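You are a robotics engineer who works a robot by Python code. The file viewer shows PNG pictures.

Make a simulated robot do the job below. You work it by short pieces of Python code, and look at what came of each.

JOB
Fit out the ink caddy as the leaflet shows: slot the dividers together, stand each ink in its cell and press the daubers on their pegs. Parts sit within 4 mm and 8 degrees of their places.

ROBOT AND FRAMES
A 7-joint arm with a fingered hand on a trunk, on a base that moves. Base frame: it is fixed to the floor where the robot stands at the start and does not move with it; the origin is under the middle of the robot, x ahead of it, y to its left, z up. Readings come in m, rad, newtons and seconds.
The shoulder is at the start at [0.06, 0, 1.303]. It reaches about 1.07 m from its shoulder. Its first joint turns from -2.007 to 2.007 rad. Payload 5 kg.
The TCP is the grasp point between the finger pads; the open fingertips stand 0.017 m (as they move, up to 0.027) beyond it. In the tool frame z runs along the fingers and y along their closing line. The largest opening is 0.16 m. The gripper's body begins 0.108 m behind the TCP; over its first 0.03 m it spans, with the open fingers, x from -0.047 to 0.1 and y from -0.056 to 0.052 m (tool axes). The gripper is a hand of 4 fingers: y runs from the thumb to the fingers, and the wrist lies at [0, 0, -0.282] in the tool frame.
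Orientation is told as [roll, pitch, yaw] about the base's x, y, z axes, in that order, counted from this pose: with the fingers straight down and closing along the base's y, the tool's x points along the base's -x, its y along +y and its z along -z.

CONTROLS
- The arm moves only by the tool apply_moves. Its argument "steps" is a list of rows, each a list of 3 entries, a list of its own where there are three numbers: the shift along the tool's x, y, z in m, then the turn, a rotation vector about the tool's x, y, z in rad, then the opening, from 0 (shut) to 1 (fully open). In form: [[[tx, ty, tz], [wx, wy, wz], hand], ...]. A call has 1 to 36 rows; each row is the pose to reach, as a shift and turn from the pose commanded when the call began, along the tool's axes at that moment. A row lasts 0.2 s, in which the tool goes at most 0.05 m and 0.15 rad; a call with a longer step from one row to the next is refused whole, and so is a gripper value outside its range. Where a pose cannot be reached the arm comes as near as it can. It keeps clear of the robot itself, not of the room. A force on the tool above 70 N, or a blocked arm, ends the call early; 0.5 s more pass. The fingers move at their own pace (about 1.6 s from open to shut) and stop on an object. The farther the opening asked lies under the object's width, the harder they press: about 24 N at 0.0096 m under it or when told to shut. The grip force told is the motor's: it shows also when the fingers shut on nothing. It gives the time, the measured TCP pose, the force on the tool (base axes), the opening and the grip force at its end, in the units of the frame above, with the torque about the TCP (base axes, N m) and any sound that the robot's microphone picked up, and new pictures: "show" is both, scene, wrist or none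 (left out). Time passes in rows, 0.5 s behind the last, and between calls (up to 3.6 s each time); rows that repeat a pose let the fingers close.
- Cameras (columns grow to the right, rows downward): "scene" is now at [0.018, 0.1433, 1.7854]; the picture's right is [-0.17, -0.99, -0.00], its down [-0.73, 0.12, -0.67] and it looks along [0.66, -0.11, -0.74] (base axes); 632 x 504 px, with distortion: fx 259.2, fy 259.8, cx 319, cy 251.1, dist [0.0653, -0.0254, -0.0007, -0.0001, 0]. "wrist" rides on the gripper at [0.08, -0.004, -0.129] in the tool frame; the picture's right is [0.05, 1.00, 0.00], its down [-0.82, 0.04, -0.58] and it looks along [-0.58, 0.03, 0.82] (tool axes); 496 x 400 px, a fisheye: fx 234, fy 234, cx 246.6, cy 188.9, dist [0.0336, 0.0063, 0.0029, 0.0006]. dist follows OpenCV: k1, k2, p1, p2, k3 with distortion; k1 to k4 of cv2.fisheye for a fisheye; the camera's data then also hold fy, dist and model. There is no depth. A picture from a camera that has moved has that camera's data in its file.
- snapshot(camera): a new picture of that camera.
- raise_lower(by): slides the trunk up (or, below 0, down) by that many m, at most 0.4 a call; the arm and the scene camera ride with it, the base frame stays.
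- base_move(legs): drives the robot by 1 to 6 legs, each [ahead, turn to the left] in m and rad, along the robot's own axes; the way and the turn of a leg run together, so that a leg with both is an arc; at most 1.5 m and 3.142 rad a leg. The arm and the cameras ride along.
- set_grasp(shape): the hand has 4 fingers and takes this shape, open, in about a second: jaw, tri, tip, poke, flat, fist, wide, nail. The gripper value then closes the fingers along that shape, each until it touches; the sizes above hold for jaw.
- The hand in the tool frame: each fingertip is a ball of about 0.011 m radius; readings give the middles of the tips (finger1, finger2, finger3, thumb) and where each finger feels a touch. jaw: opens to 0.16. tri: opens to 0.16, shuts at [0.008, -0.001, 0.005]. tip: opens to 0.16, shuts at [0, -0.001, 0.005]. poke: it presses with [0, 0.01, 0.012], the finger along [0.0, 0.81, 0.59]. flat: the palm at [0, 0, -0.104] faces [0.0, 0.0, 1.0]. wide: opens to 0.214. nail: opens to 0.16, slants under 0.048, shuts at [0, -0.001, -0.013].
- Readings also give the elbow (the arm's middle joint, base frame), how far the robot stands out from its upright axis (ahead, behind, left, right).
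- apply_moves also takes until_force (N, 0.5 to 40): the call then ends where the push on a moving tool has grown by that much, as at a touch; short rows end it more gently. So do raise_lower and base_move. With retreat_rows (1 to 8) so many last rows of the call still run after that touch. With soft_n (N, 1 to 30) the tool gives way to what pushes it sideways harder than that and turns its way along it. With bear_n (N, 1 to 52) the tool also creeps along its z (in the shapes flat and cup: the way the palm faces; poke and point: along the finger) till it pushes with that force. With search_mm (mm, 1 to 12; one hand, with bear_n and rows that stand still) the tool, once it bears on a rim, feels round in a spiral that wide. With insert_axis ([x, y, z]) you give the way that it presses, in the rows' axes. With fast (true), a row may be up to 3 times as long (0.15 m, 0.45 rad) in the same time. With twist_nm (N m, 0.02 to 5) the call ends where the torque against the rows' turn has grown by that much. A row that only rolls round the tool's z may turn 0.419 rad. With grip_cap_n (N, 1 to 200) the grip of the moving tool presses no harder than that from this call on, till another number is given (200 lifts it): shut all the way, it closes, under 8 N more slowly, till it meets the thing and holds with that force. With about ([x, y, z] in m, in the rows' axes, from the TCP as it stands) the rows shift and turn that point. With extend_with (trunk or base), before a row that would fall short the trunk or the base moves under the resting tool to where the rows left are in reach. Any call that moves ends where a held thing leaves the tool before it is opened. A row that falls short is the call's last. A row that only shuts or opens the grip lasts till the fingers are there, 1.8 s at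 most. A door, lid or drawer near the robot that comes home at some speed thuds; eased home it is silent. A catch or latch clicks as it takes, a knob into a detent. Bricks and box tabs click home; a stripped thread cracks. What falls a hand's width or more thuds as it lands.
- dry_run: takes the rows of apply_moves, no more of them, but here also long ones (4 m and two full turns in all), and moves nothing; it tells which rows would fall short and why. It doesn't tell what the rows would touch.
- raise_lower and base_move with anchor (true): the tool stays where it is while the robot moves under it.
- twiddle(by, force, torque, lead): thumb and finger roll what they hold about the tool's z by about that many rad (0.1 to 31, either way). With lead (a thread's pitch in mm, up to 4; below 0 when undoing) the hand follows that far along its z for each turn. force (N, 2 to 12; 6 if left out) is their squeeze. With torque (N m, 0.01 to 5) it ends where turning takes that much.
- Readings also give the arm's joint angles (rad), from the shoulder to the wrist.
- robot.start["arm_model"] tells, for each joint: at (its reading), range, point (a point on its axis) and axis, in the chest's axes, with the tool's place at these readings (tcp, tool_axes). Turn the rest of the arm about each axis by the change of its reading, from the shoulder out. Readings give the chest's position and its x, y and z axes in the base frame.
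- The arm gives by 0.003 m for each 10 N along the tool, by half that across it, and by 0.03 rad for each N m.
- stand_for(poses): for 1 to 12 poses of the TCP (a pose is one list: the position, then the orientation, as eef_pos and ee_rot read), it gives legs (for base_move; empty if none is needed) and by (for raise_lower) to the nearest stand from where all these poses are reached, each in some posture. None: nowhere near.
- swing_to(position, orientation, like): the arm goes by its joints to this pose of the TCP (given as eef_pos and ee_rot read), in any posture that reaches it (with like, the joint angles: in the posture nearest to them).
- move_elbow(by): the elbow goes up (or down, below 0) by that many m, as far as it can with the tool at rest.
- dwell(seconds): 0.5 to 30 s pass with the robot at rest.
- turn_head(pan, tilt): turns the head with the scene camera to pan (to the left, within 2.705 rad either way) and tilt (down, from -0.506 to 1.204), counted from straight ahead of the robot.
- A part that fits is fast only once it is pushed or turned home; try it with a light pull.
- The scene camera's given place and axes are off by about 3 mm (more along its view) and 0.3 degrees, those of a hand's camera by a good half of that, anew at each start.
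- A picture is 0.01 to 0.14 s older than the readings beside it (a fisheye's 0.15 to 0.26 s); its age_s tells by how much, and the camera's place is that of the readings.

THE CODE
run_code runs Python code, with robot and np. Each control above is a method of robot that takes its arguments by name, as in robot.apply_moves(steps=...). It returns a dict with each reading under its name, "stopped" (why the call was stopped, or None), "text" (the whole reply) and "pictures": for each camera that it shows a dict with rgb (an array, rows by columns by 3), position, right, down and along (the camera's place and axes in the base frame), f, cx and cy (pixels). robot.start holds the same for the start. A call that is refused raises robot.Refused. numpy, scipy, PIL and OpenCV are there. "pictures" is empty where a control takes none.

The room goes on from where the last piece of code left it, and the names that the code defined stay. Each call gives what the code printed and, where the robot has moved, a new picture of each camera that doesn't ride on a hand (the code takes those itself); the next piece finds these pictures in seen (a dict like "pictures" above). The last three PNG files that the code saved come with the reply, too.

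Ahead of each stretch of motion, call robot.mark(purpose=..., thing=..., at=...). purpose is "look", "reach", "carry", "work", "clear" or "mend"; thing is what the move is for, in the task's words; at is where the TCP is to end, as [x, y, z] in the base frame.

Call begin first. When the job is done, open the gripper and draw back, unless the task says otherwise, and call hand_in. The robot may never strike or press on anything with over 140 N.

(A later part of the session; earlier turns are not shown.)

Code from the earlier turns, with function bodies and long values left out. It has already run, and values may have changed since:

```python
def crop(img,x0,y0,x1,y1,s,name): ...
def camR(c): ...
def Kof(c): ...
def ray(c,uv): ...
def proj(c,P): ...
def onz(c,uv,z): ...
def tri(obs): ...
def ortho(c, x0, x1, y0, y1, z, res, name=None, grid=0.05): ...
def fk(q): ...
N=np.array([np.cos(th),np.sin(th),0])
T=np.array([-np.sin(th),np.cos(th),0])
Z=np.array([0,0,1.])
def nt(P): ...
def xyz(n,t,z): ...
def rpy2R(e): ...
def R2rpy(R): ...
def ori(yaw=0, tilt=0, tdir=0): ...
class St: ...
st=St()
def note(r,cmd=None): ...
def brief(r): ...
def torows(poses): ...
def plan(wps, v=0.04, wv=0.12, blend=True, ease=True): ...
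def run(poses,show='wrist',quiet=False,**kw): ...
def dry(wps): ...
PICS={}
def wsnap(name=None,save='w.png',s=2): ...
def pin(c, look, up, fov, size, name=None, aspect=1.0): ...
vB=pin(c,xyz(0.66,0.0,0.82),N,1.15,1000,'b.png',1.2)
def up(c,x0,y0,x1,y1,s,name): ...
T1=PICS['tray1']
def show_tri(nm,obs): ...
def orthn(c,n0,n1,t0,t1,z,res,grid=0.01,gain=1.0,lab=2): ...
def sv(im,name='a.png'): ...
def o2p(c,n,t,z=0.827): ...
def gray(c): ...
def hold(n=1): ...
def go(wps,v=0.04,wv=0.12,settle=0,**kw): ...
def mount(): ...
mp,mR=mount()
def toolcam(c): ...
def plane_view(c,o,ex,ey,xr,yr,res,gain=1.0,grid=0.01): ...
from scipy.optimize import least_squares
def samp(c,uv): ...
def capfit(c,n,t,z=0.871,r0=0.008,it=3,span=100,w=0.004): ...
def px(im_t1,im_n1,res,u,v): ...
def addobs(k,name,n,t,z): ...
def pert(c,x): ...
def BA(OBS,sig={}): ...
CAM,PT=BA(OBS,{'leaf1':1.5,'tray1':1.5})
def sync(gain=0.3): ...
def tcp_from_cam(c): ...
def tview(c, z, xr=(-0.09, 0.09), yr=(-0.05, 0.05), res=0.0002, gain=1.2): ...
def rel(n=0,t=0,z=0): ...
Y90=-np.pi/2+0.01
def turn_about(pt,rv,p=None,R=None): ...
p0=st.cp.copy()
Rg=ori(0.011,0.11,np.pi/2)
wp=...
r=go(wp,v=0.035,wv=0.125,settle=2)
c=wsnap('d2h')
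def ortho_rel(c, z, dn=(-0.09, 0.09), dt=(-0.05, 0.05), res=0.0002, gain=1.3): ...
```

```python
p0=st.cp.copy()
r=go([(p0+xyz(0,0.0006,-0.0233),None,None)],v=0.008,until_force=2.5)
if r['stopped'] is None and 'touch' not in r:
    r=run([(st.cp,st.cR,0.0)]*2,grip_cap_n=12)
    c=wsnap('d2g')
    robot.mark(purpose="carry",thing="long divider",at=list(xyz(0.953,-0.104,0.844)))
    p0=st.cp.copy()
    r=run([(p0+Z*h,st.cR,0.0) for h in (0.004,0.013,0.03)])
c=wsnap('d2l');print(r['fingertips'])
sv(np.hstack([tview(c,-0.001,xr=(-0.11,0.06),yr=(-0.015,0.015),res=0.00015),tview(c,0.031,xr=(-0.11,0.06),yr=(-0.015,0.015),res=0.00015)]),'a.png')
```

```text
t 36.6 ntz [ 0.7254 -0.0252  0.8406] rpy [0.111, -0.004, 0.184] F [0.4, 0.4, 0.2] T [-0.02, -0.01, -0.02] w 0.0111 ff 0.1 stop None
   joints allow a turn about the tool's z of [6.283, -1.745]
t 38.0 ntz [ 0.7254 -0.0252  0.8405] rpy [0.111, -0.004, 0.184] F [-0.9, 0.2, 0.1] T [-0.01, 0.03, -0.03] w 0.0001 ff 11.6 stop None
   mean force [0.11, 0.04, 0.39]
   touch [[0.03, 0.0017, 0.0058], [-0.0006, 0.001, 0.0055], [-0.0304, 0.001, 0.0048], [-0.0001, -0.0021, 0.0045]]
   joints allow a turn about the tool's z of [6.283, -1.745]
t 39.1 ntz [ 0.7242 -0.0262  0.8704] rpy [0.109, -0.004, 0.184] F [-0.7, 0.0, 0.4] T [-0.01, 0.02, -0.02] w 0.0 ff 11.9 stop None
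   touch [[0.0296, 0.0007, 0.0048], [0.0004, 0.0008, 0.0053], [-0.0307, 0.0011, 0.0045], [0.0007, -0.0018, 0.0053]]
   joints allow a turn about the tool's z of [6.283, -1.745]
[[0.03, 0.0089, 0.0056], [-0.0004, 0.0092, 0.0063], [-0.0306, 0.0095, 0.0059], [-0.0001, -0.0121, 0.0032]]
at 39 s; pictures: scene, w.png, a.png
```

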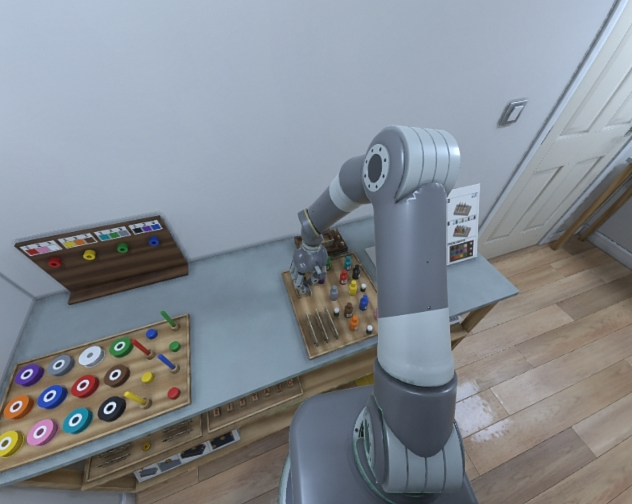

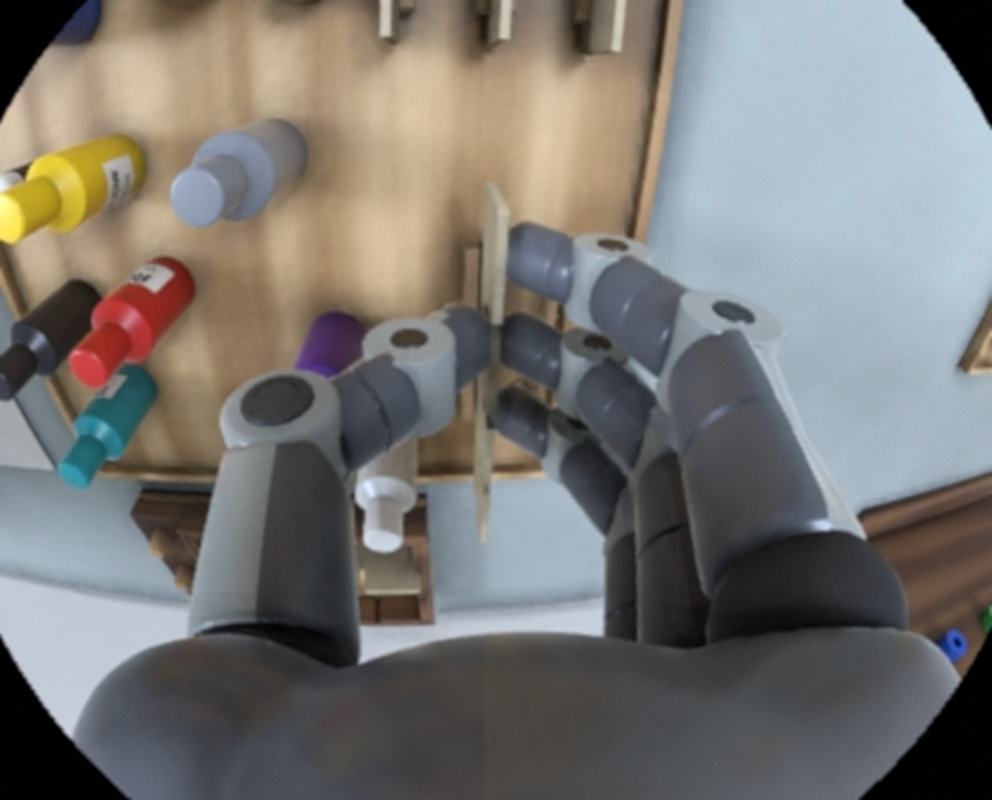

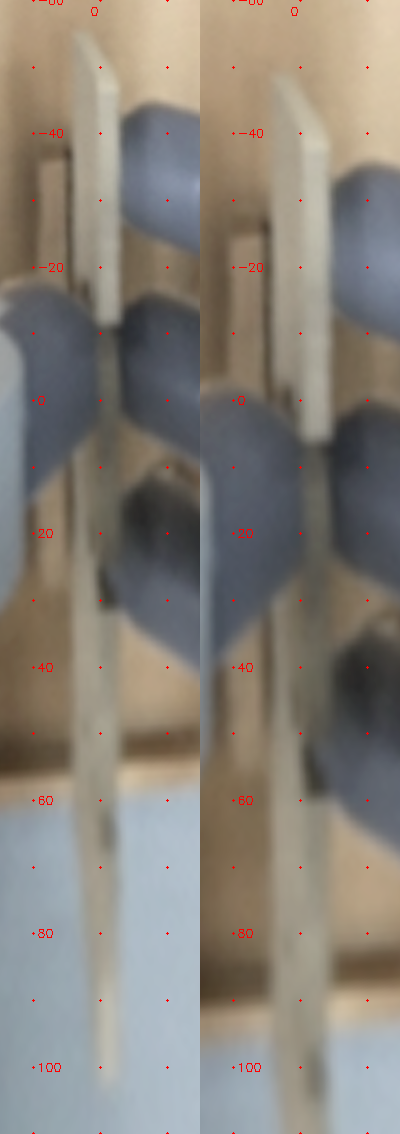

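```python
sync(0.3)
wp=[(xyz(0.728,-0.022,0.91),ori(0.0,0.11,np.pi/2),None),(xyz(0.77,-0.03,0.925),ori(-0.3,0.115,1.25),None),(xyz(0.935,-0.093,0.92),ori(-1.42,0.12,0.15),None),(xyz(0.9538,-0.103,0.898),ori(Y90,0.125),None),(xyz(0.9538,-0.103,0.869),ori(Y90,0.125),None)]
dry(wp)
r=go(wp,v=0.03,wv=0.125,settle=2)
c=wsnap('d2c');print(r['joint angles'],nt(c['position']))
sv(orthn(c,0.865,1.005,-0.25,-0.04,0.8325,0.00016,gain=1.4),'a.png')
```

```text
every row is in reach
fingertips at the last pose, as now bent (base frame): [[0.962, 0.091, 0.864], [0.968, 0.061, 0.864], [0.973, 0.032, 0.864], [0.946, 0.058, 0.863]]
t 43.1 ntz [ 0.9542 -0.1029  0.868 ] rpy [0.122, -0.002, -1.389] F [0.1, -0.1, -1.0] T [-0.01, 0.03, 0.02] w 0.0 ff 12.3 stop None
   mean force [0.03, 0.19, -0.28]
   touch [[0.0291, 0.0013, 0.0047], [0.0, 0.0001, 0.0052], [-0.0292, 0.0014, 0.0051], [-0.0001, -0.0023, 0.0045]]
   joints allow a turn about the tool's z of [4.014, -2.793]
[-0.11, 1.042, -0.068, 1.073, -0.201, 1.061, -0.435] [ 0.9329 -0.0221  0.9951]
at 43 s; pictures: scene, w.png, a.png
```

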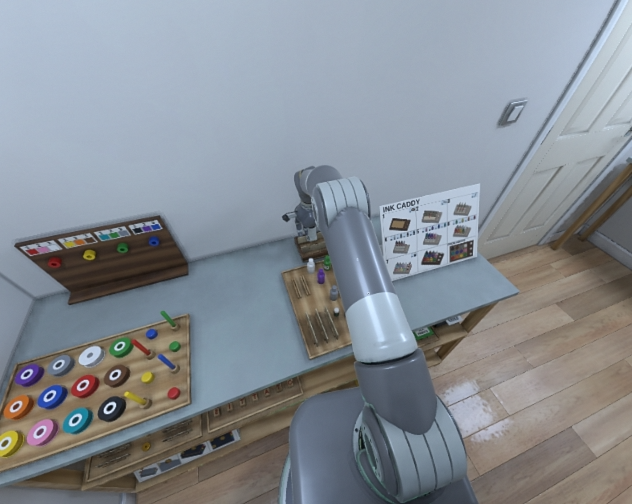

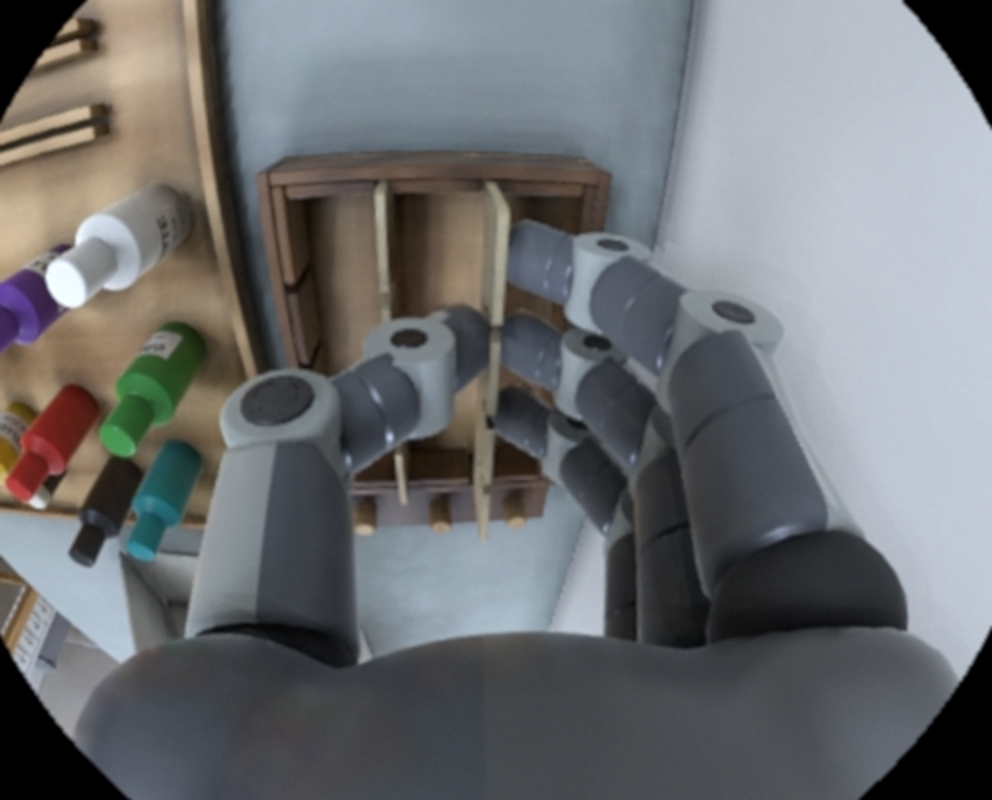

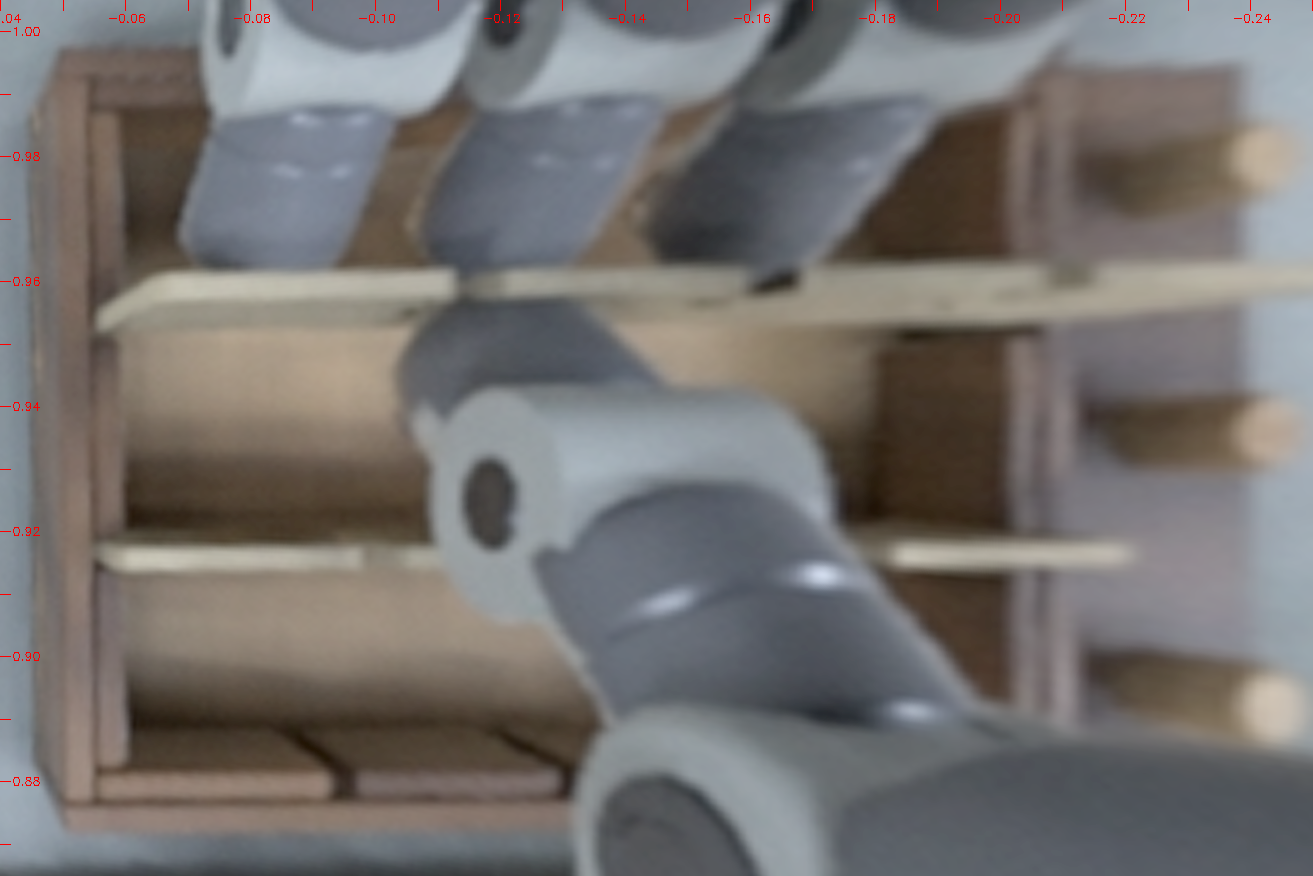

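```python
p1=st.cp+xyz(0,-0.0009,0)
r=go([(p1-Z*0.0015,None,None),(p1-Z*0.029,None,None)],v=0.004,until_force=5.0)
c=wsnap('d2i');print(nt(c['position']))
sv(orthn(c,0.865,1.005,-0.25,-0.04,0.8455,0.00016,gain=1.4),'a.png')
```

```text
t 45.1 ntz [ 0.9548 -0.103   0.8502] rpy [0.123, -0.012, -1.389] F [-0.2, 0.5, 1.7] T [-0.06, 0.01, -0.01] w 0.0 ff 12.3 stop stopped in row 8: the force on the tool changed by as much as was asked; the commanded pose now lies on the row's line, as far along as the tool got
   touch [[0.0294, 0.0003, 0.0045], [-0.0001, 0.0007, 0.0038], [-0.0295, 0.0006, 0.0055], [0.0003, -0.002, 0.0051]]
   joints allow a turn about the tool's z of [4.014, -2.793]
   stopped in row 8 the force on the tool changed by as much as was asked; the commanded pose now lies on the row's line, as far along as the tool got
[ 0.9324 -0.0219  0.9751]
at 45 s; pictures: scene, w.png, a.png
```

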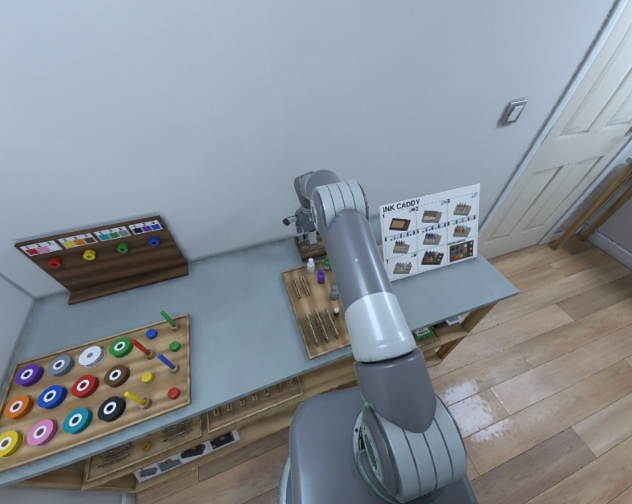

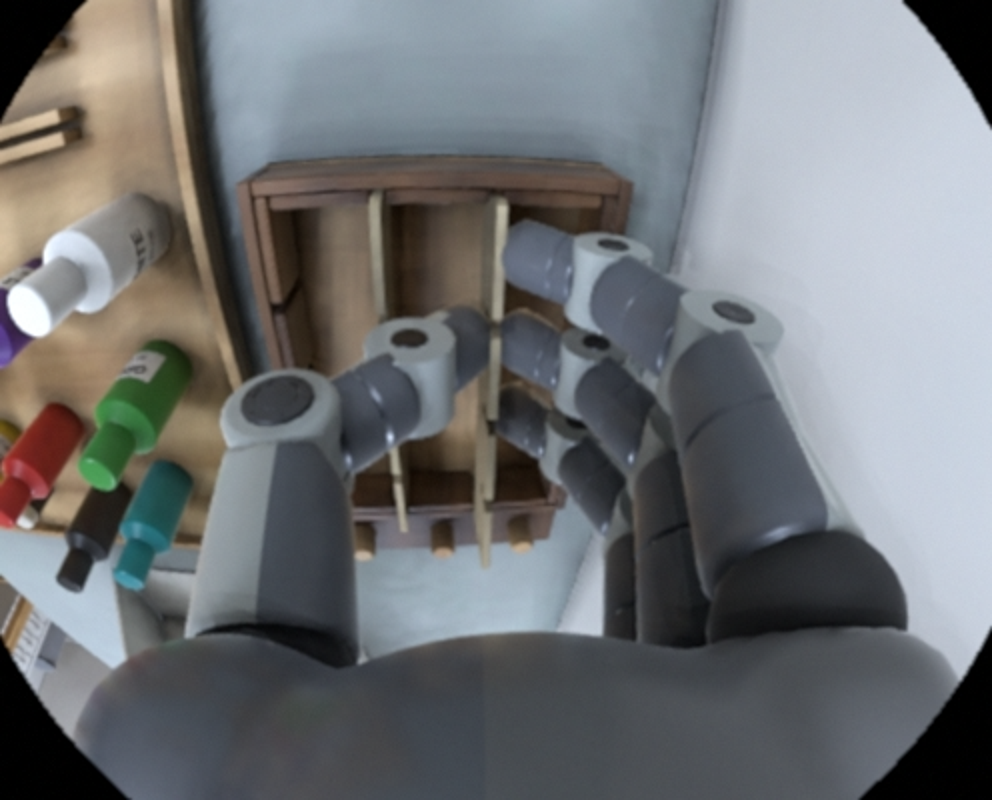

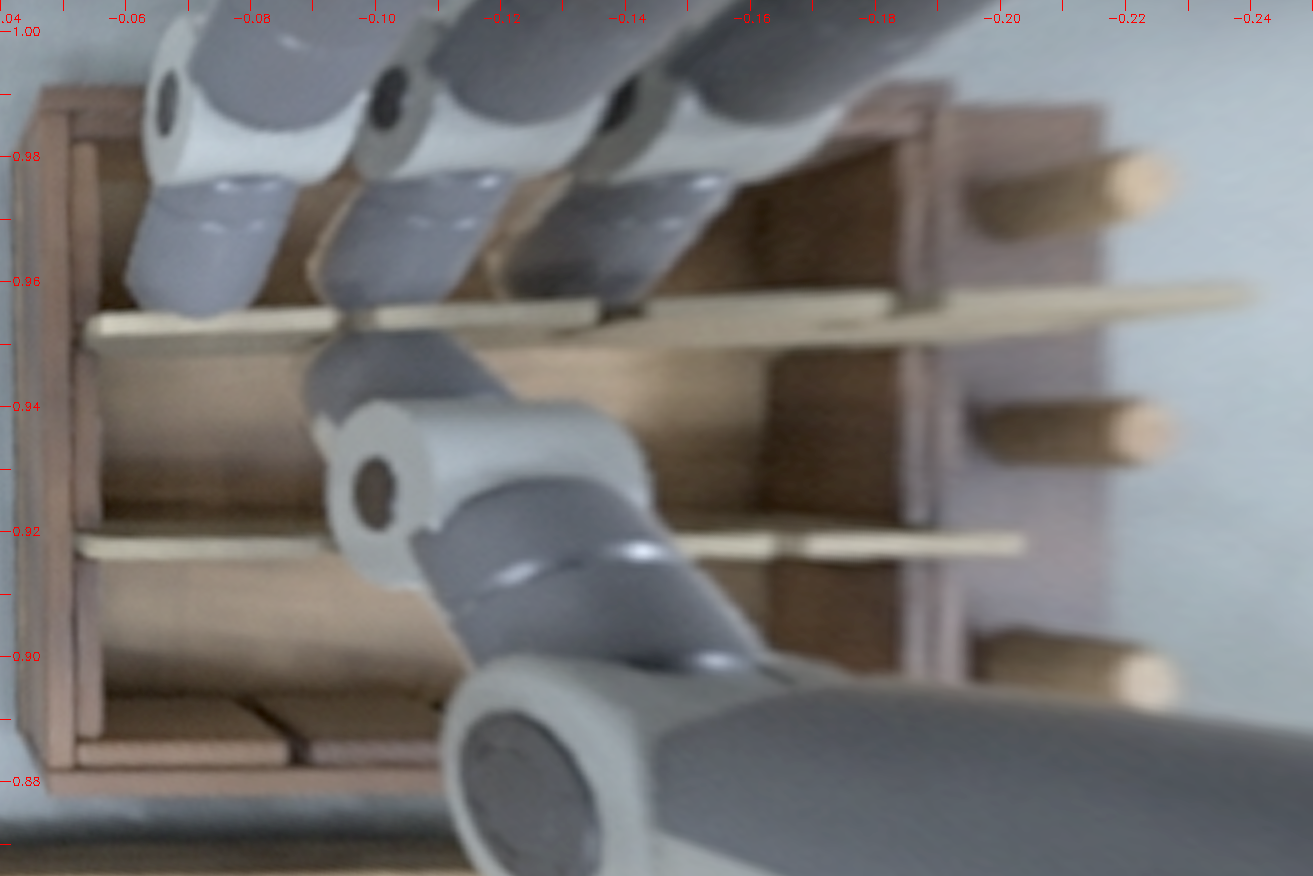

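```python
c=PICS['d2i'];cn=nt(c['position'])
s_=np.array([-0.0753,-0.0363,0,0.0363,0.0753]);ap=np.array([-0.0555,-0.0965,-0.139,-0.1868,-0.2415])
f=lambda x:cn[1]+(x[0]-s_*np.cos(x[2])-cn[1])*(cn[2]-0.8455)/(cn[2]-x[1]-s_*np.sin(x[2]))-ap
s=least_squares(f,[-0.13,0.85,0.1]);print(s.x,s.fun)
ims=[]
for k in ('d1c2','d2c','d2i'):
    n0=0.918 if k=='d1c2' else 0.954
    ims.append(np.hstack([orthn(PICS[k],n0-0.015,n0+0.015,-0.075,-0.045,0.8325,0.00009,grid=0.005,gain=1.6),orthn(PICS[k],n0-0.015,n0+0.015,-0.24,-0.165,0.8325,0.00009,grid=0.005,gain=1.6)]))
sv(np.vstack(ims),'a.png')
```

```text
[-0.13    0.8558  0.1559] [ 0.0003 -0.0003 -0.0004  0.0007 -0.0003]
at 45 s; pictures: a.png
```

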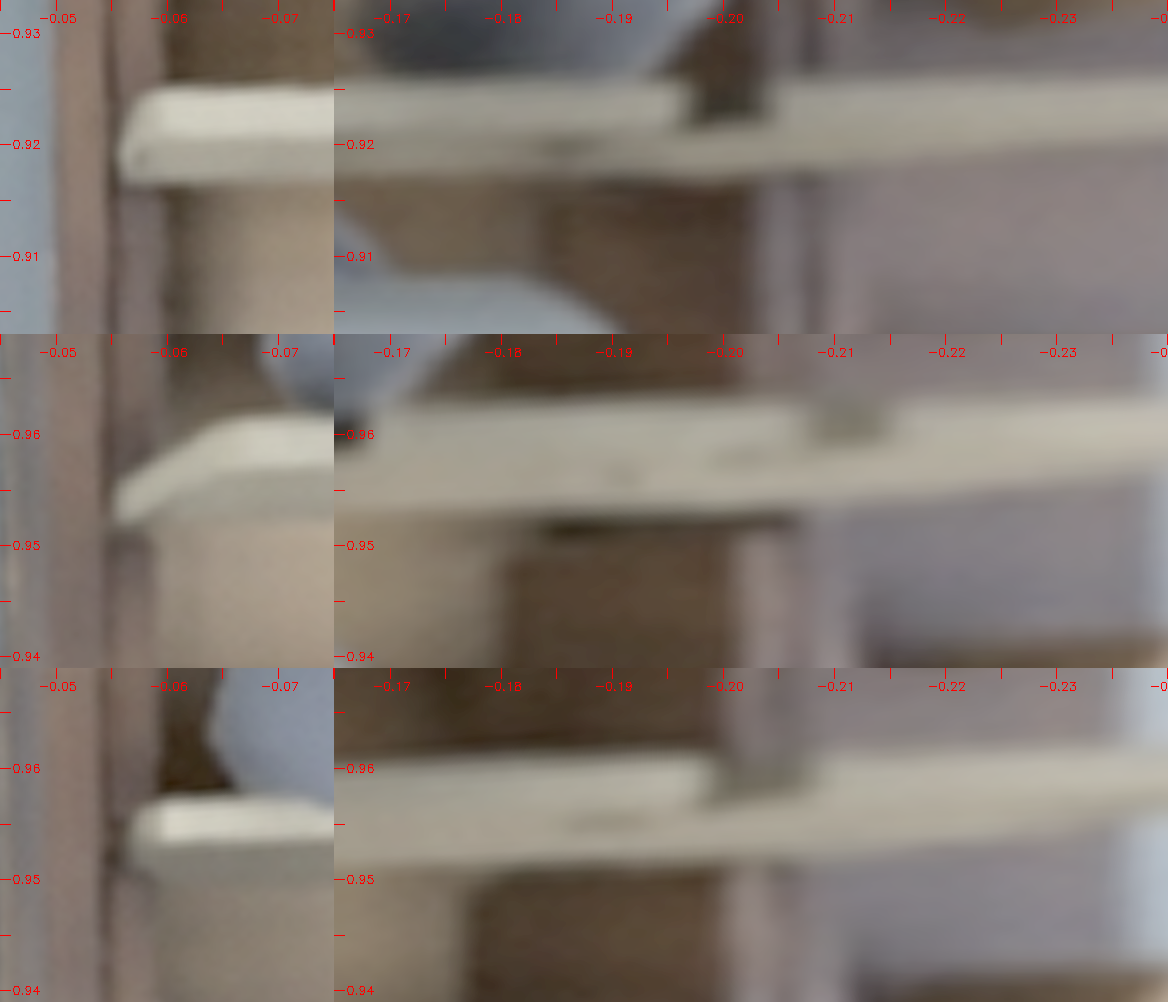

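```python
robot.mark(purpose="mend",thing="long divider",at=list(xyz(0.954,-0.102,0.844)))
piv=xyz(0.954,-0.130,0.8558)
P=[]
for a,dz,dt in ((0.0,0.002,0.0),(0.03,0.0047,0.0004),(0.065,0.0075,0.001),(0.10,0.010,0.0018)):
    p1,R1=turn_about(piv,N*a);P.append((p1+xyz(0,dt,dz),R1,0.0))
r=run(P+[P[-1]]*2)
c=wsnap('d2m');print(nt(c['position']))
sv(orthn(c,0.895,1.005,-0.26,-0.04,0.8325,0.00016,gain=1.4),'a.png')
```

```text
t 46.4 ntz [ 0.954  -0.1015  0.8629] rpy [0.125, 0.101, -1.39] F [0.6, -0.1, -0.1] T [0.01, 0.03, 0.01] w 0.0 ff 12.1 stop None
   mean force [0.13, -0.65, -0.19]
   touch [[0.0289, 0.0005, 0.0043], [0.0001, 0.0007, 0.0055], [-0.0305, 0.0015, 0.0056], [-0.0002, -0.0017, 0.0053]]
   joints allow a turn about the tool's z of [4.014, -2.793]
[ 0.9325 -0.0345  0.9957]
at 46 s; pictures: scene, w.png, a.png
```

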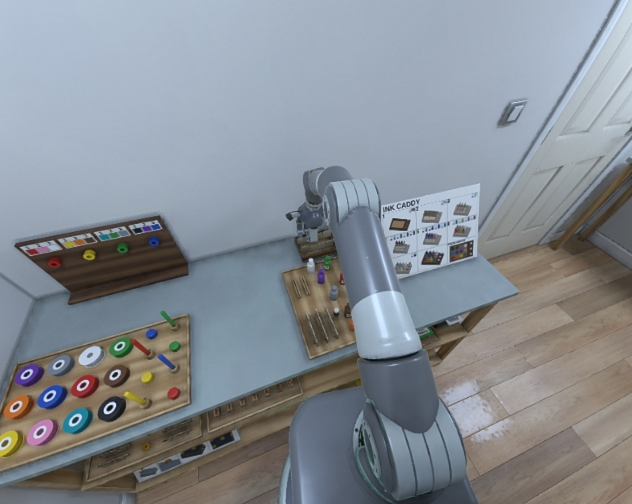

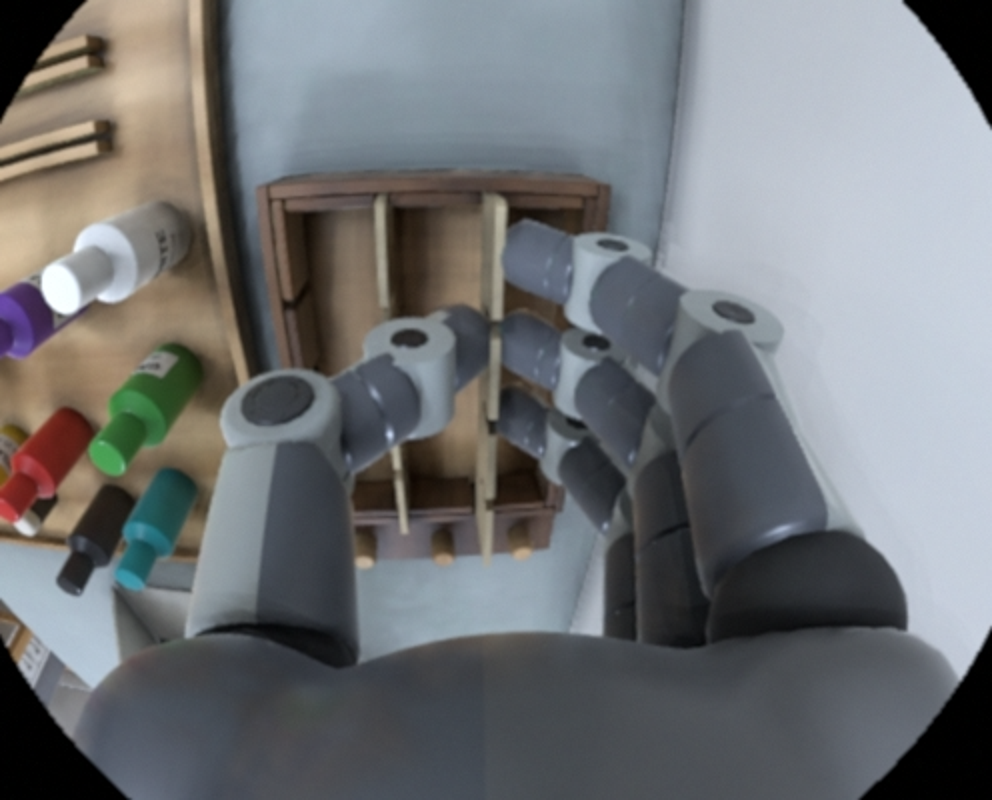

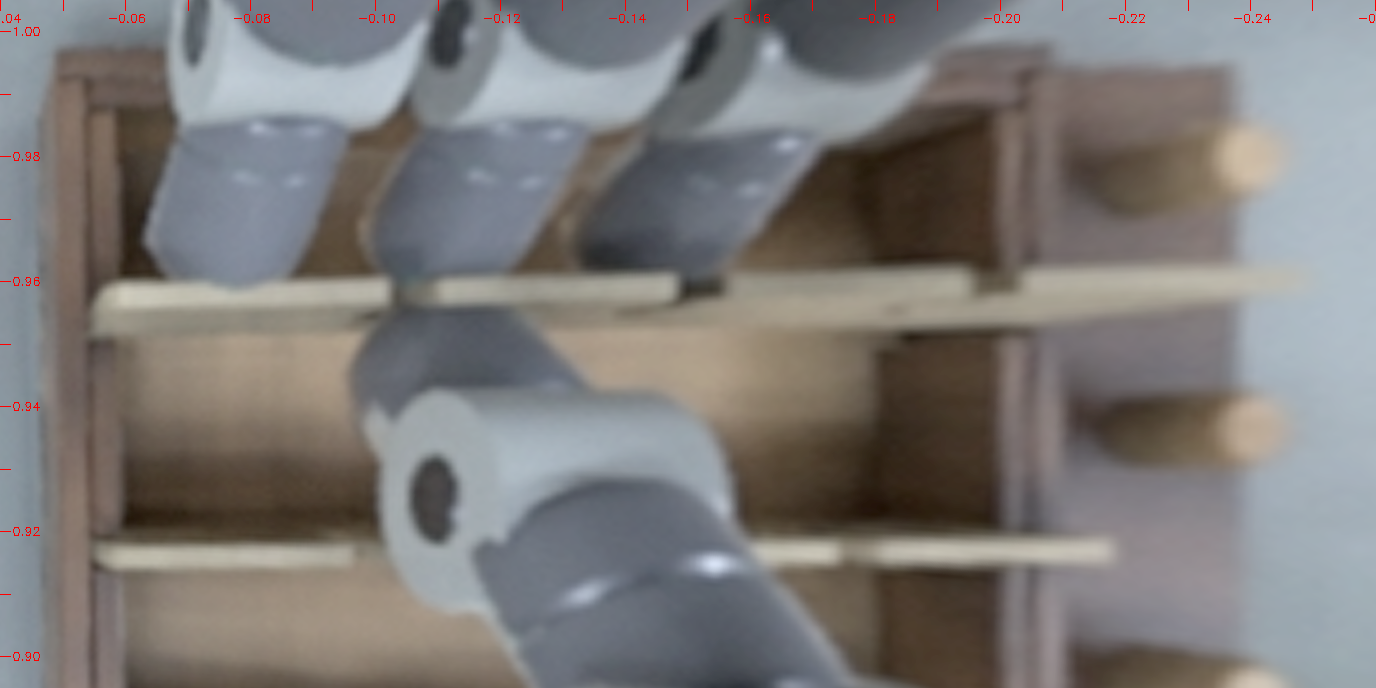

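```python
p0=st.cp.copy()
r=run(plan([(p0+xyz(-0.0002,0,-0.007),None,None)],v=0.002,ease=False)+[],until_force=3.0)
c=wsnap('d2m2');print(nt(c['position']))
sv(np.hstack([tview(PICS[k],-0.002,xr=(-0.135,0.06),yr=(-0.03,0.03),res=0.00017) for k in('d2m','d2m2')]),'a.png')
```

```text
t 47.5 ntz [ 0.9535 -0.1018  0.8547] rpy [0.126, 0.098, -1.392] F [-0.5, -0.3, 0.2] T [-0.01, 0.02, 0.0] w 0.0 ff 11.7 stop None
   touch [[0.0294, 0.0012, 0.0061], [-0.0005, 0.0011, 0.0053], [-0.03, 0.0014, 0.0058], [-0.0003, -0.0016, 0.0052]]
   joints allow a turn about the tool's z of [4.014, -2.793]
[ 0.9339 -0.0349  0.9895]
at 48 s; pictures: scene, w.png, a.png
```

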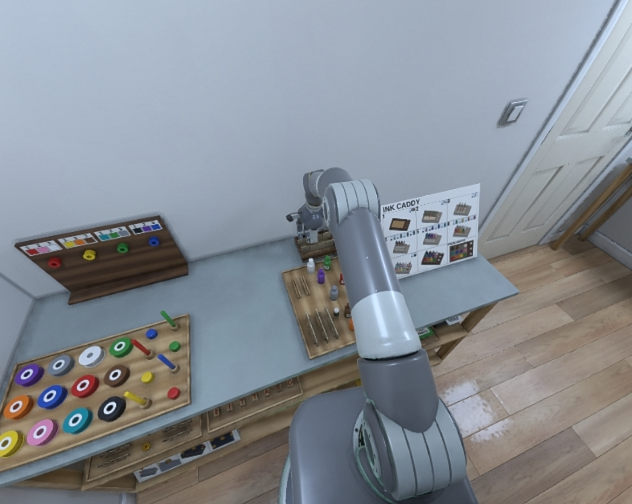

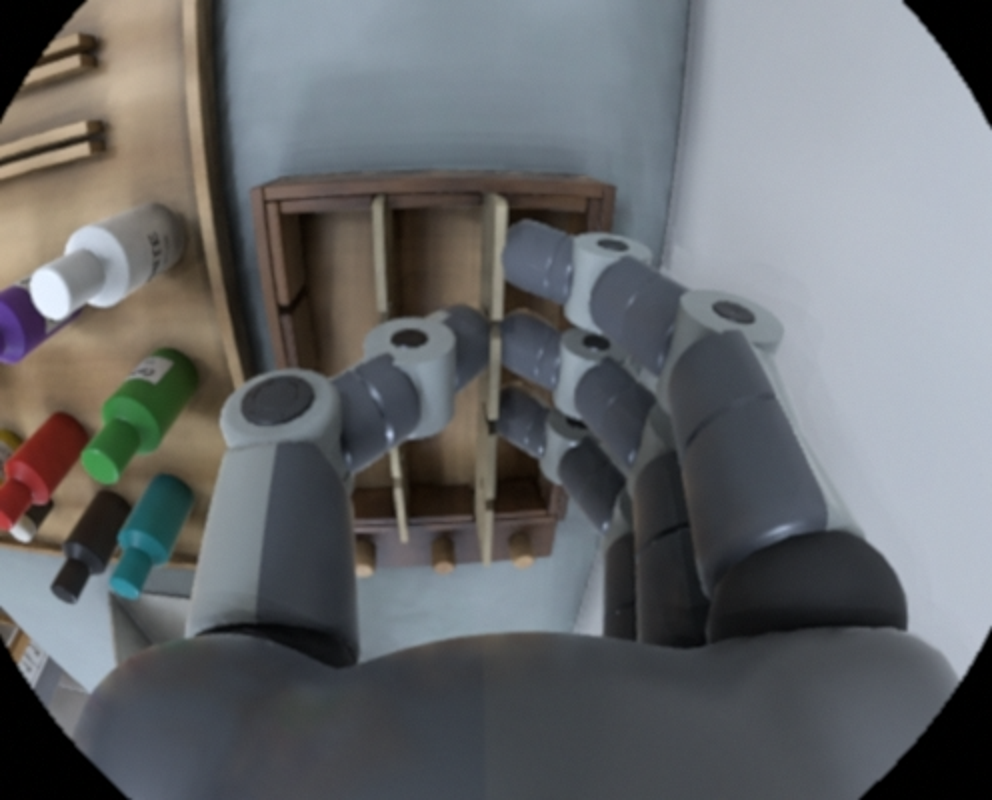

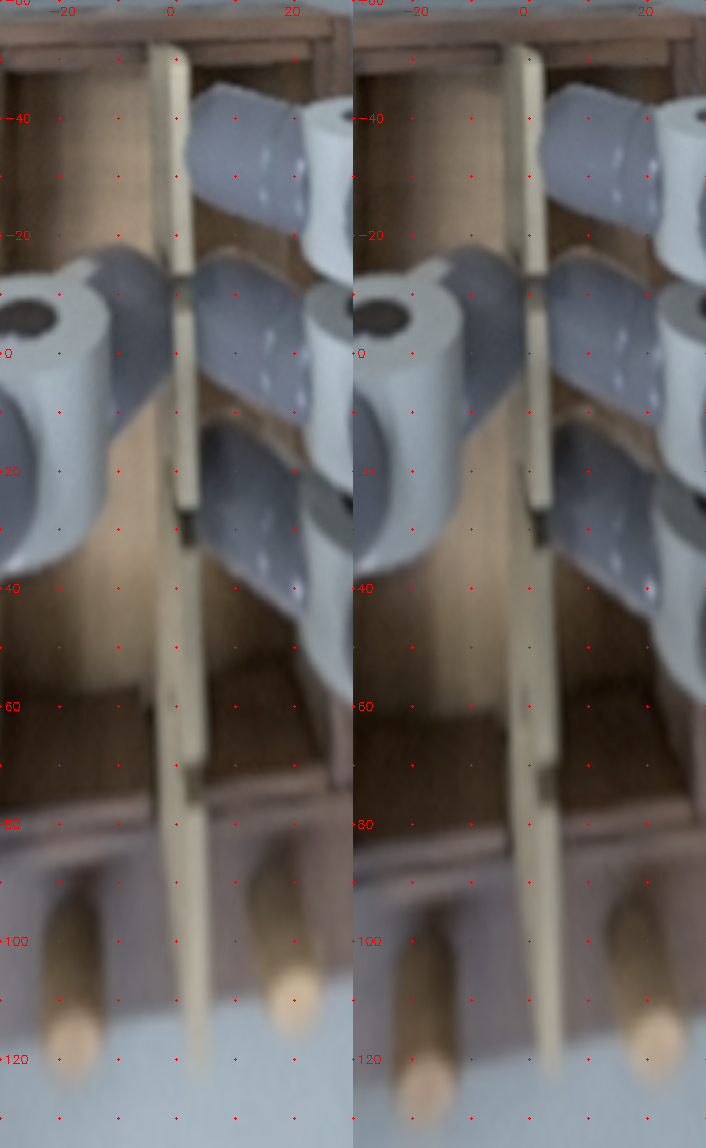

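```python
robot.mark(purpose="work",thing="long divider",at=list(xyz(0.954,-0.102,0.843)))
piv=xyz(0.954,-0.130,0.835)
p1,R1=turn_about(piv,N*0.03)
r=run(plan([(p1+xyz(0,-0.0003,-0.007),R1,None),(p1+xyz(0,-0.0003,-0.017),R1,None)],v=0.003,ease=False),until_force=5.0)
c=wsnap('d2m3');print(nt(c['position']))
sv(orthn(c,0.895,1.005,-0.26,-0.04,0.8455,0.00016,gain=1.4),'a.png')
```

```text
t 49.5 ntz [ 0.9529 -0.1029  0.8434] rpy [0.122, 0.125, -1.393] F [-0.5, -1.4, 1.6] T [0.0, 0.02, -0.02] w 0.0 ff 12.2 stop stopped in row 6: the force on the tool changed by as much as was asked; the commanded pose now lies on the row's line, as far along as the tool got
   touch [[0.0299, 0.0017, 0.0047], [-0.0001, 0.0008, 0.0045], [-0.0301, 0.0018, 0.0054], [0.0001, -0.0018, 0.005]]
   joints allow a turn about the tool's z of [4.014, -2.793]
   stopped in row 6 the force on the tool changed by as much as was asked; the commanded pose now lies on the row's line, as far along as the tool got
[ 0.9344 -0.0385  0.9792]
at 49 s; pictures: scene, w.png, a.png
```

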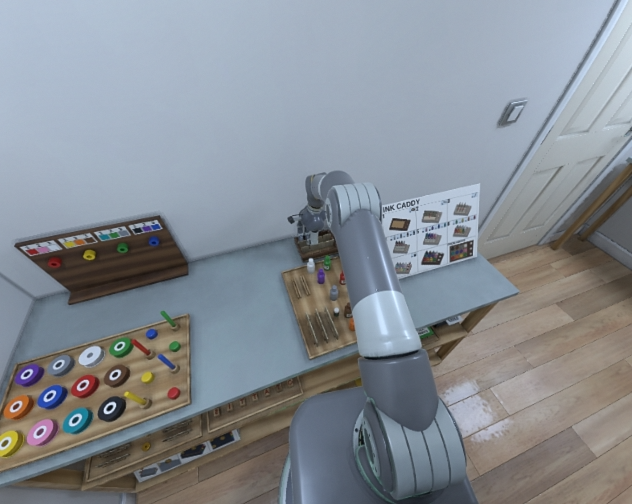

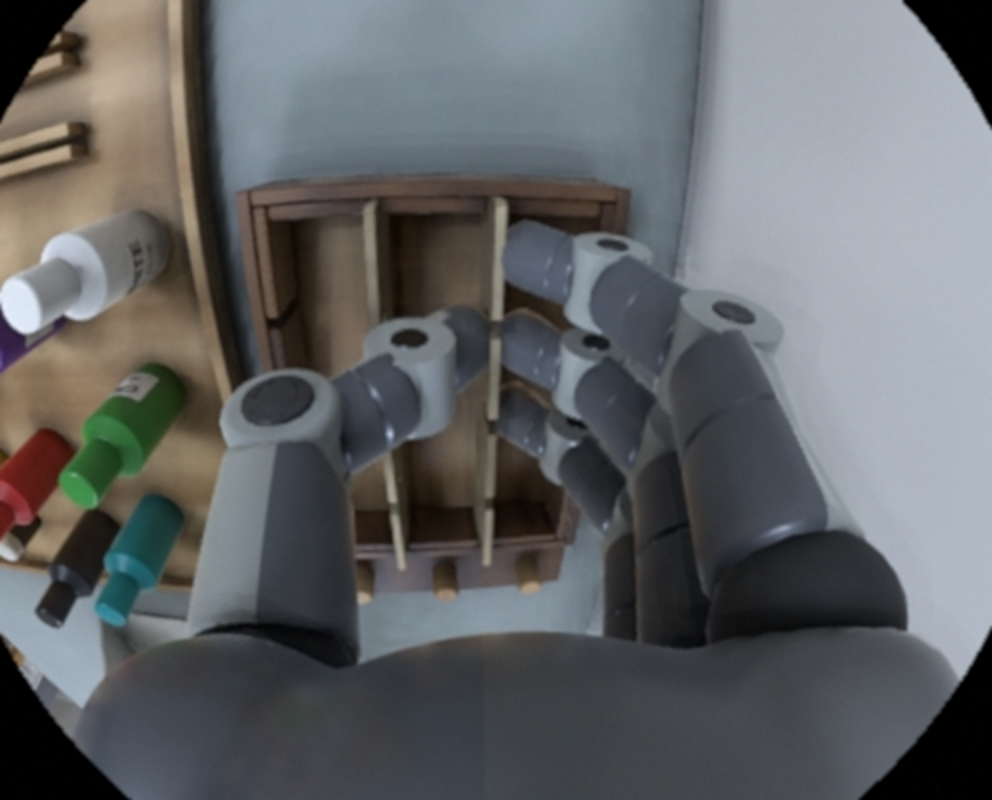

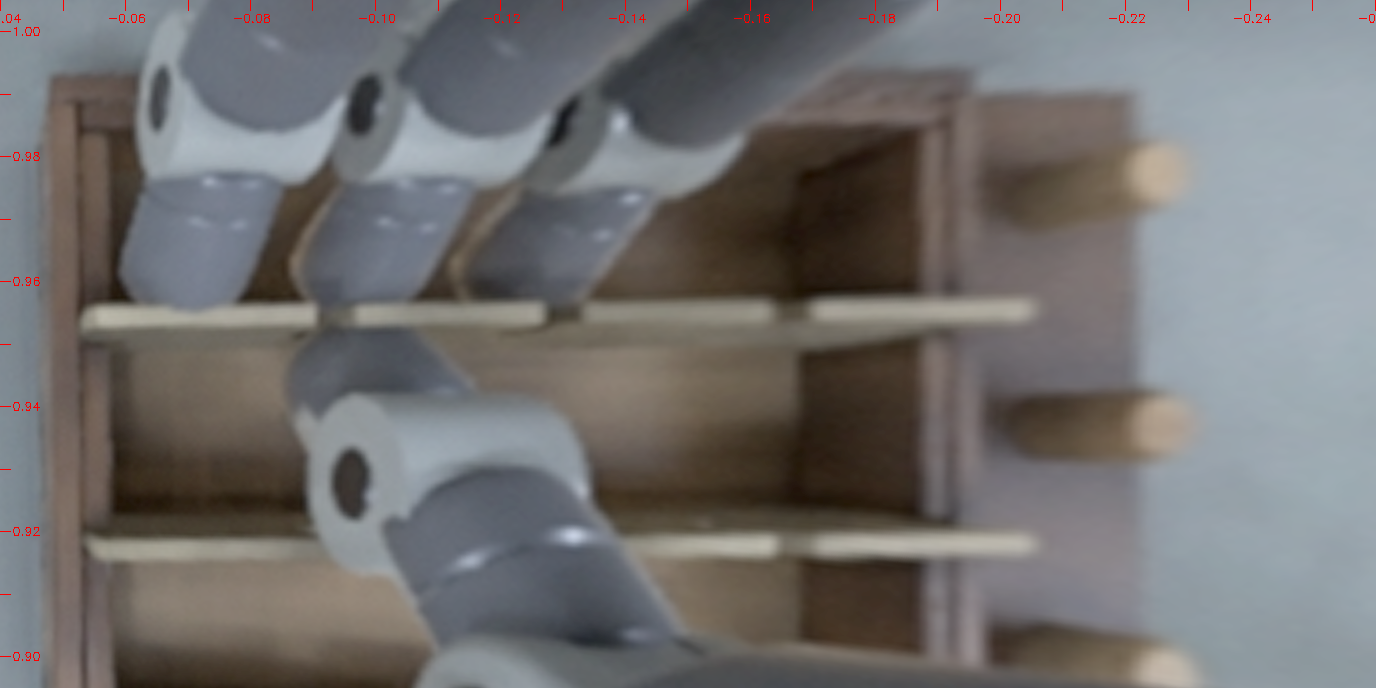

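```python
vB2=dict(vB)
pts_={'S3f':(613,636),'S3n':(638,972),'S2f':(528,652),'S2n':(536,968),'S1n':(448,966)}
for k,uv in pts_.items():
    uvw=proj(T1,vB['position']+ray(vB,[uv])[0])[0];print(k,nt(onz(CAM['tray1'],[uvw],0.8425)[0]))
p0=st.cp.copy()
robot.mark(purpose="clear",thing="long divider",at=list(p0+Z*0.05))
r=run([(p0,st.cR,0.045),(p0+Z*0.003,st.cR,0.055),(p0+Z*0.014,st.cR,0.075),(p0+xyz(-0.002,0,0.04),st.cR,0.075)])
c=wsnap('d2r');print(r['fingertips'])
sv(orthn(c,0.865,1.005,-0.25,-0.04,0.8455,0.00016,gain=1.4),'a.png')
```

```text
S3f [ 0.6282 -0.0613  0.8425]
S3n [ 0.5161 -0.0637  0.8425]
S2f [ 0.6271 -0.0261  0.8425]
S2n [ 0.5158 -0.0279  0.8425]
S1n [0.5151 0.0069 0.8425]
t 51.4 ntz [ 0.9507 -0.1029  0.882 ] rpy [0.126, 0.123, -1.394] F [0.6, 0.7, -0.4] T [0.02, 0.01, 0.01] w 0.0121 ff 0.1 stop None
   joints allow a turn about the tool's z of [4.014, -2.793]
[[0.0299, 0.0162, 0.0063], [0.0, 0.0155, 0.006], [-0.0308, 0.017, 0.0074], [0.0007, -0.0197, 0.0032]]
at 51 s; pictures: scene, w.png, a.png
```

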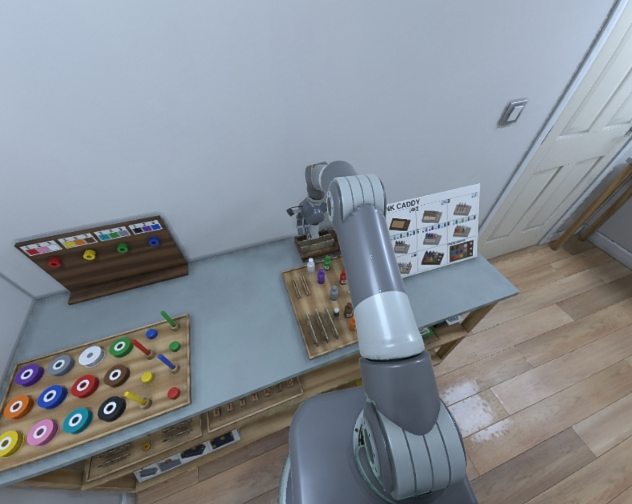

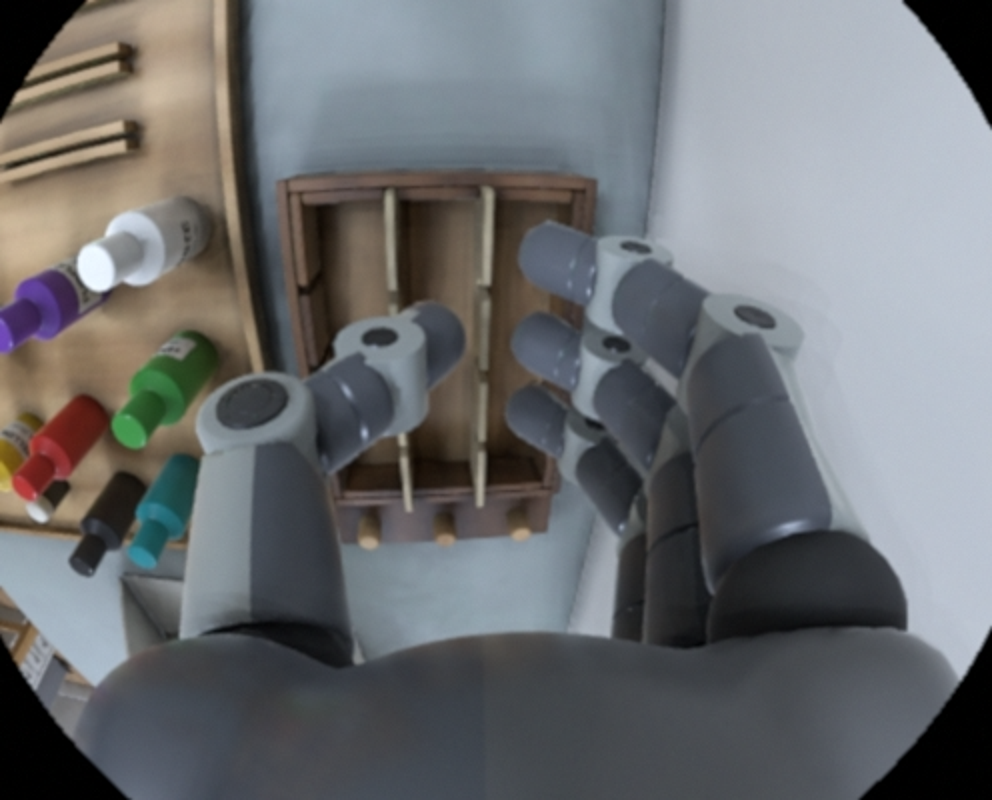

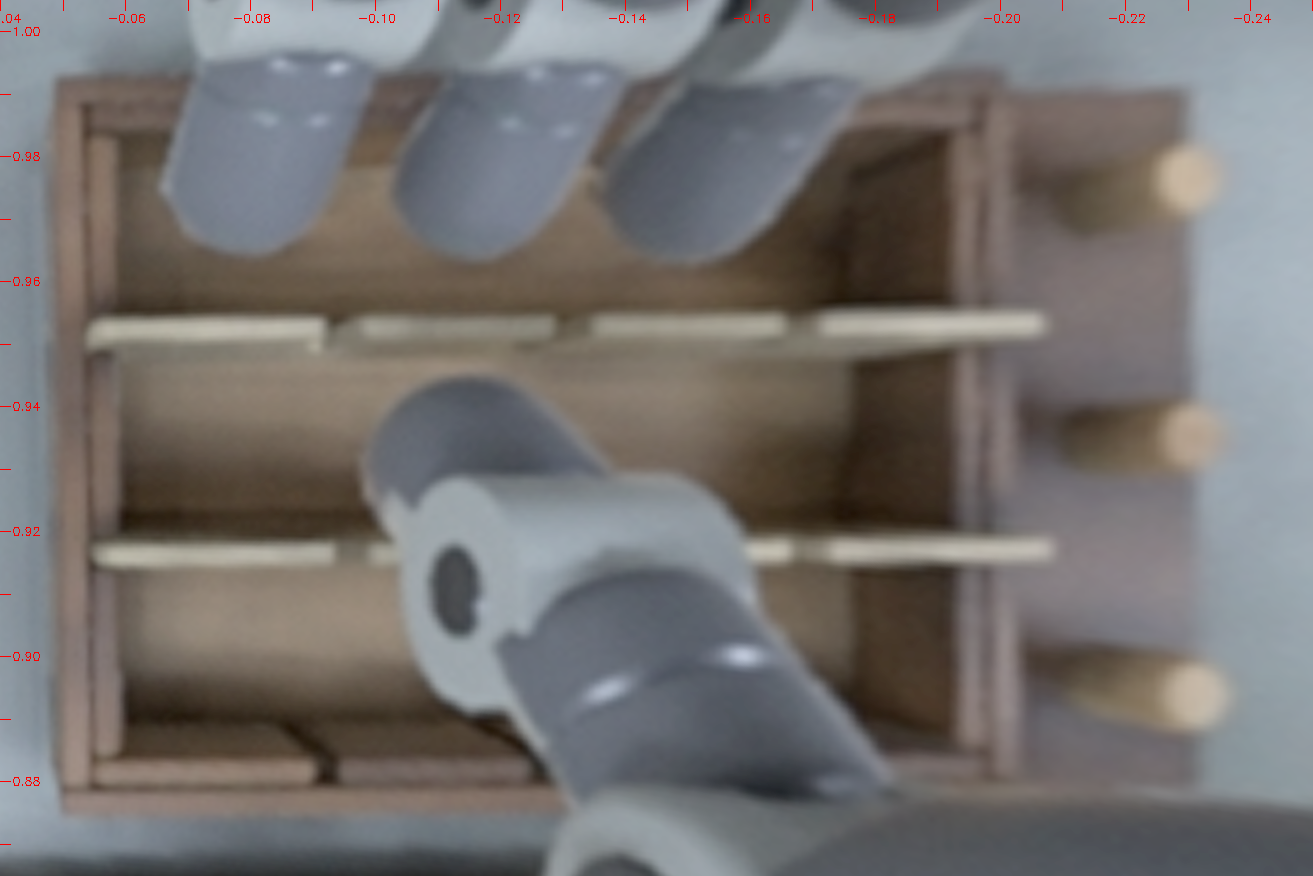

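```python
mp0,mR=mount();print(mp0,mR.T)
mp=mp0-np.array([0.0019,0.001,0])
sync(0.4)
Rg=ori(0.015)
robot.mark(purpose="reach",thing="short divider",at=list(xyz(0.573,0.0085,0.84)))
wp=[(xyz(0.925,-0.095,0.908),ori(-1.4,0.1),None),(xyz(0.61,0.003,0.905),ori(-0.05),None),(xyz(0.573,0.0085,0.885),Rg,0.068),(xyz(0.573,0.0085,0.864),Rg,0.068)]
dry(wp)
r=go(wp,v=0.04,wv=0.13,settle=2)
c=wsnap('s1h');print(r['fingertips'],nt(c['position']),r['joint angles'])
sv(ortho_rel(c,0.8425,(-0.075,0.075),(-0.10,0.05),res=0.00015),'a.png')
```

```text
[ 0.0808 -0.0037 -0.1284] [[ 0.0516  0.9987 -0.0004]
 [-0.8156  0.0419 -0.5771]
 [-0.5763  0.0301  0.8167]]
every row is in reach
fingertips at the last pose, as now bent (base frame): [[0.531, 0.114, 0.858], [0.561, 0.12, 0.858], [0.59, 0.126, 0.857], [0.567, 0.085, 0.86]]
t 54.9 ntz [0.5724 0.0072 0.8628] rpy [0.002, -0.001, 0.191] F [0.2, 0.4, 0.6] T [0.0, 0.01, 0.01] w 0.0104 ff 0.2 stop None
   mean force [-0.02, 0.1, -0.27]
   joints allow a turn about the tool's z of [6.283, -2.269]
[[0.0299, 0.0162, 0.0063], [0.0, 0.0155, 0.006], [-0.0308, 0.017, 0.0074], [-0.0004, -0.0192, 0.0041]] [0.4922 0.0034 0.992 ] [-0.005, 0.41, 0.304, 2.377, -0.428, 0.45, -1.297]
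at 55 s; pictures: scene, w.png, a.png
```

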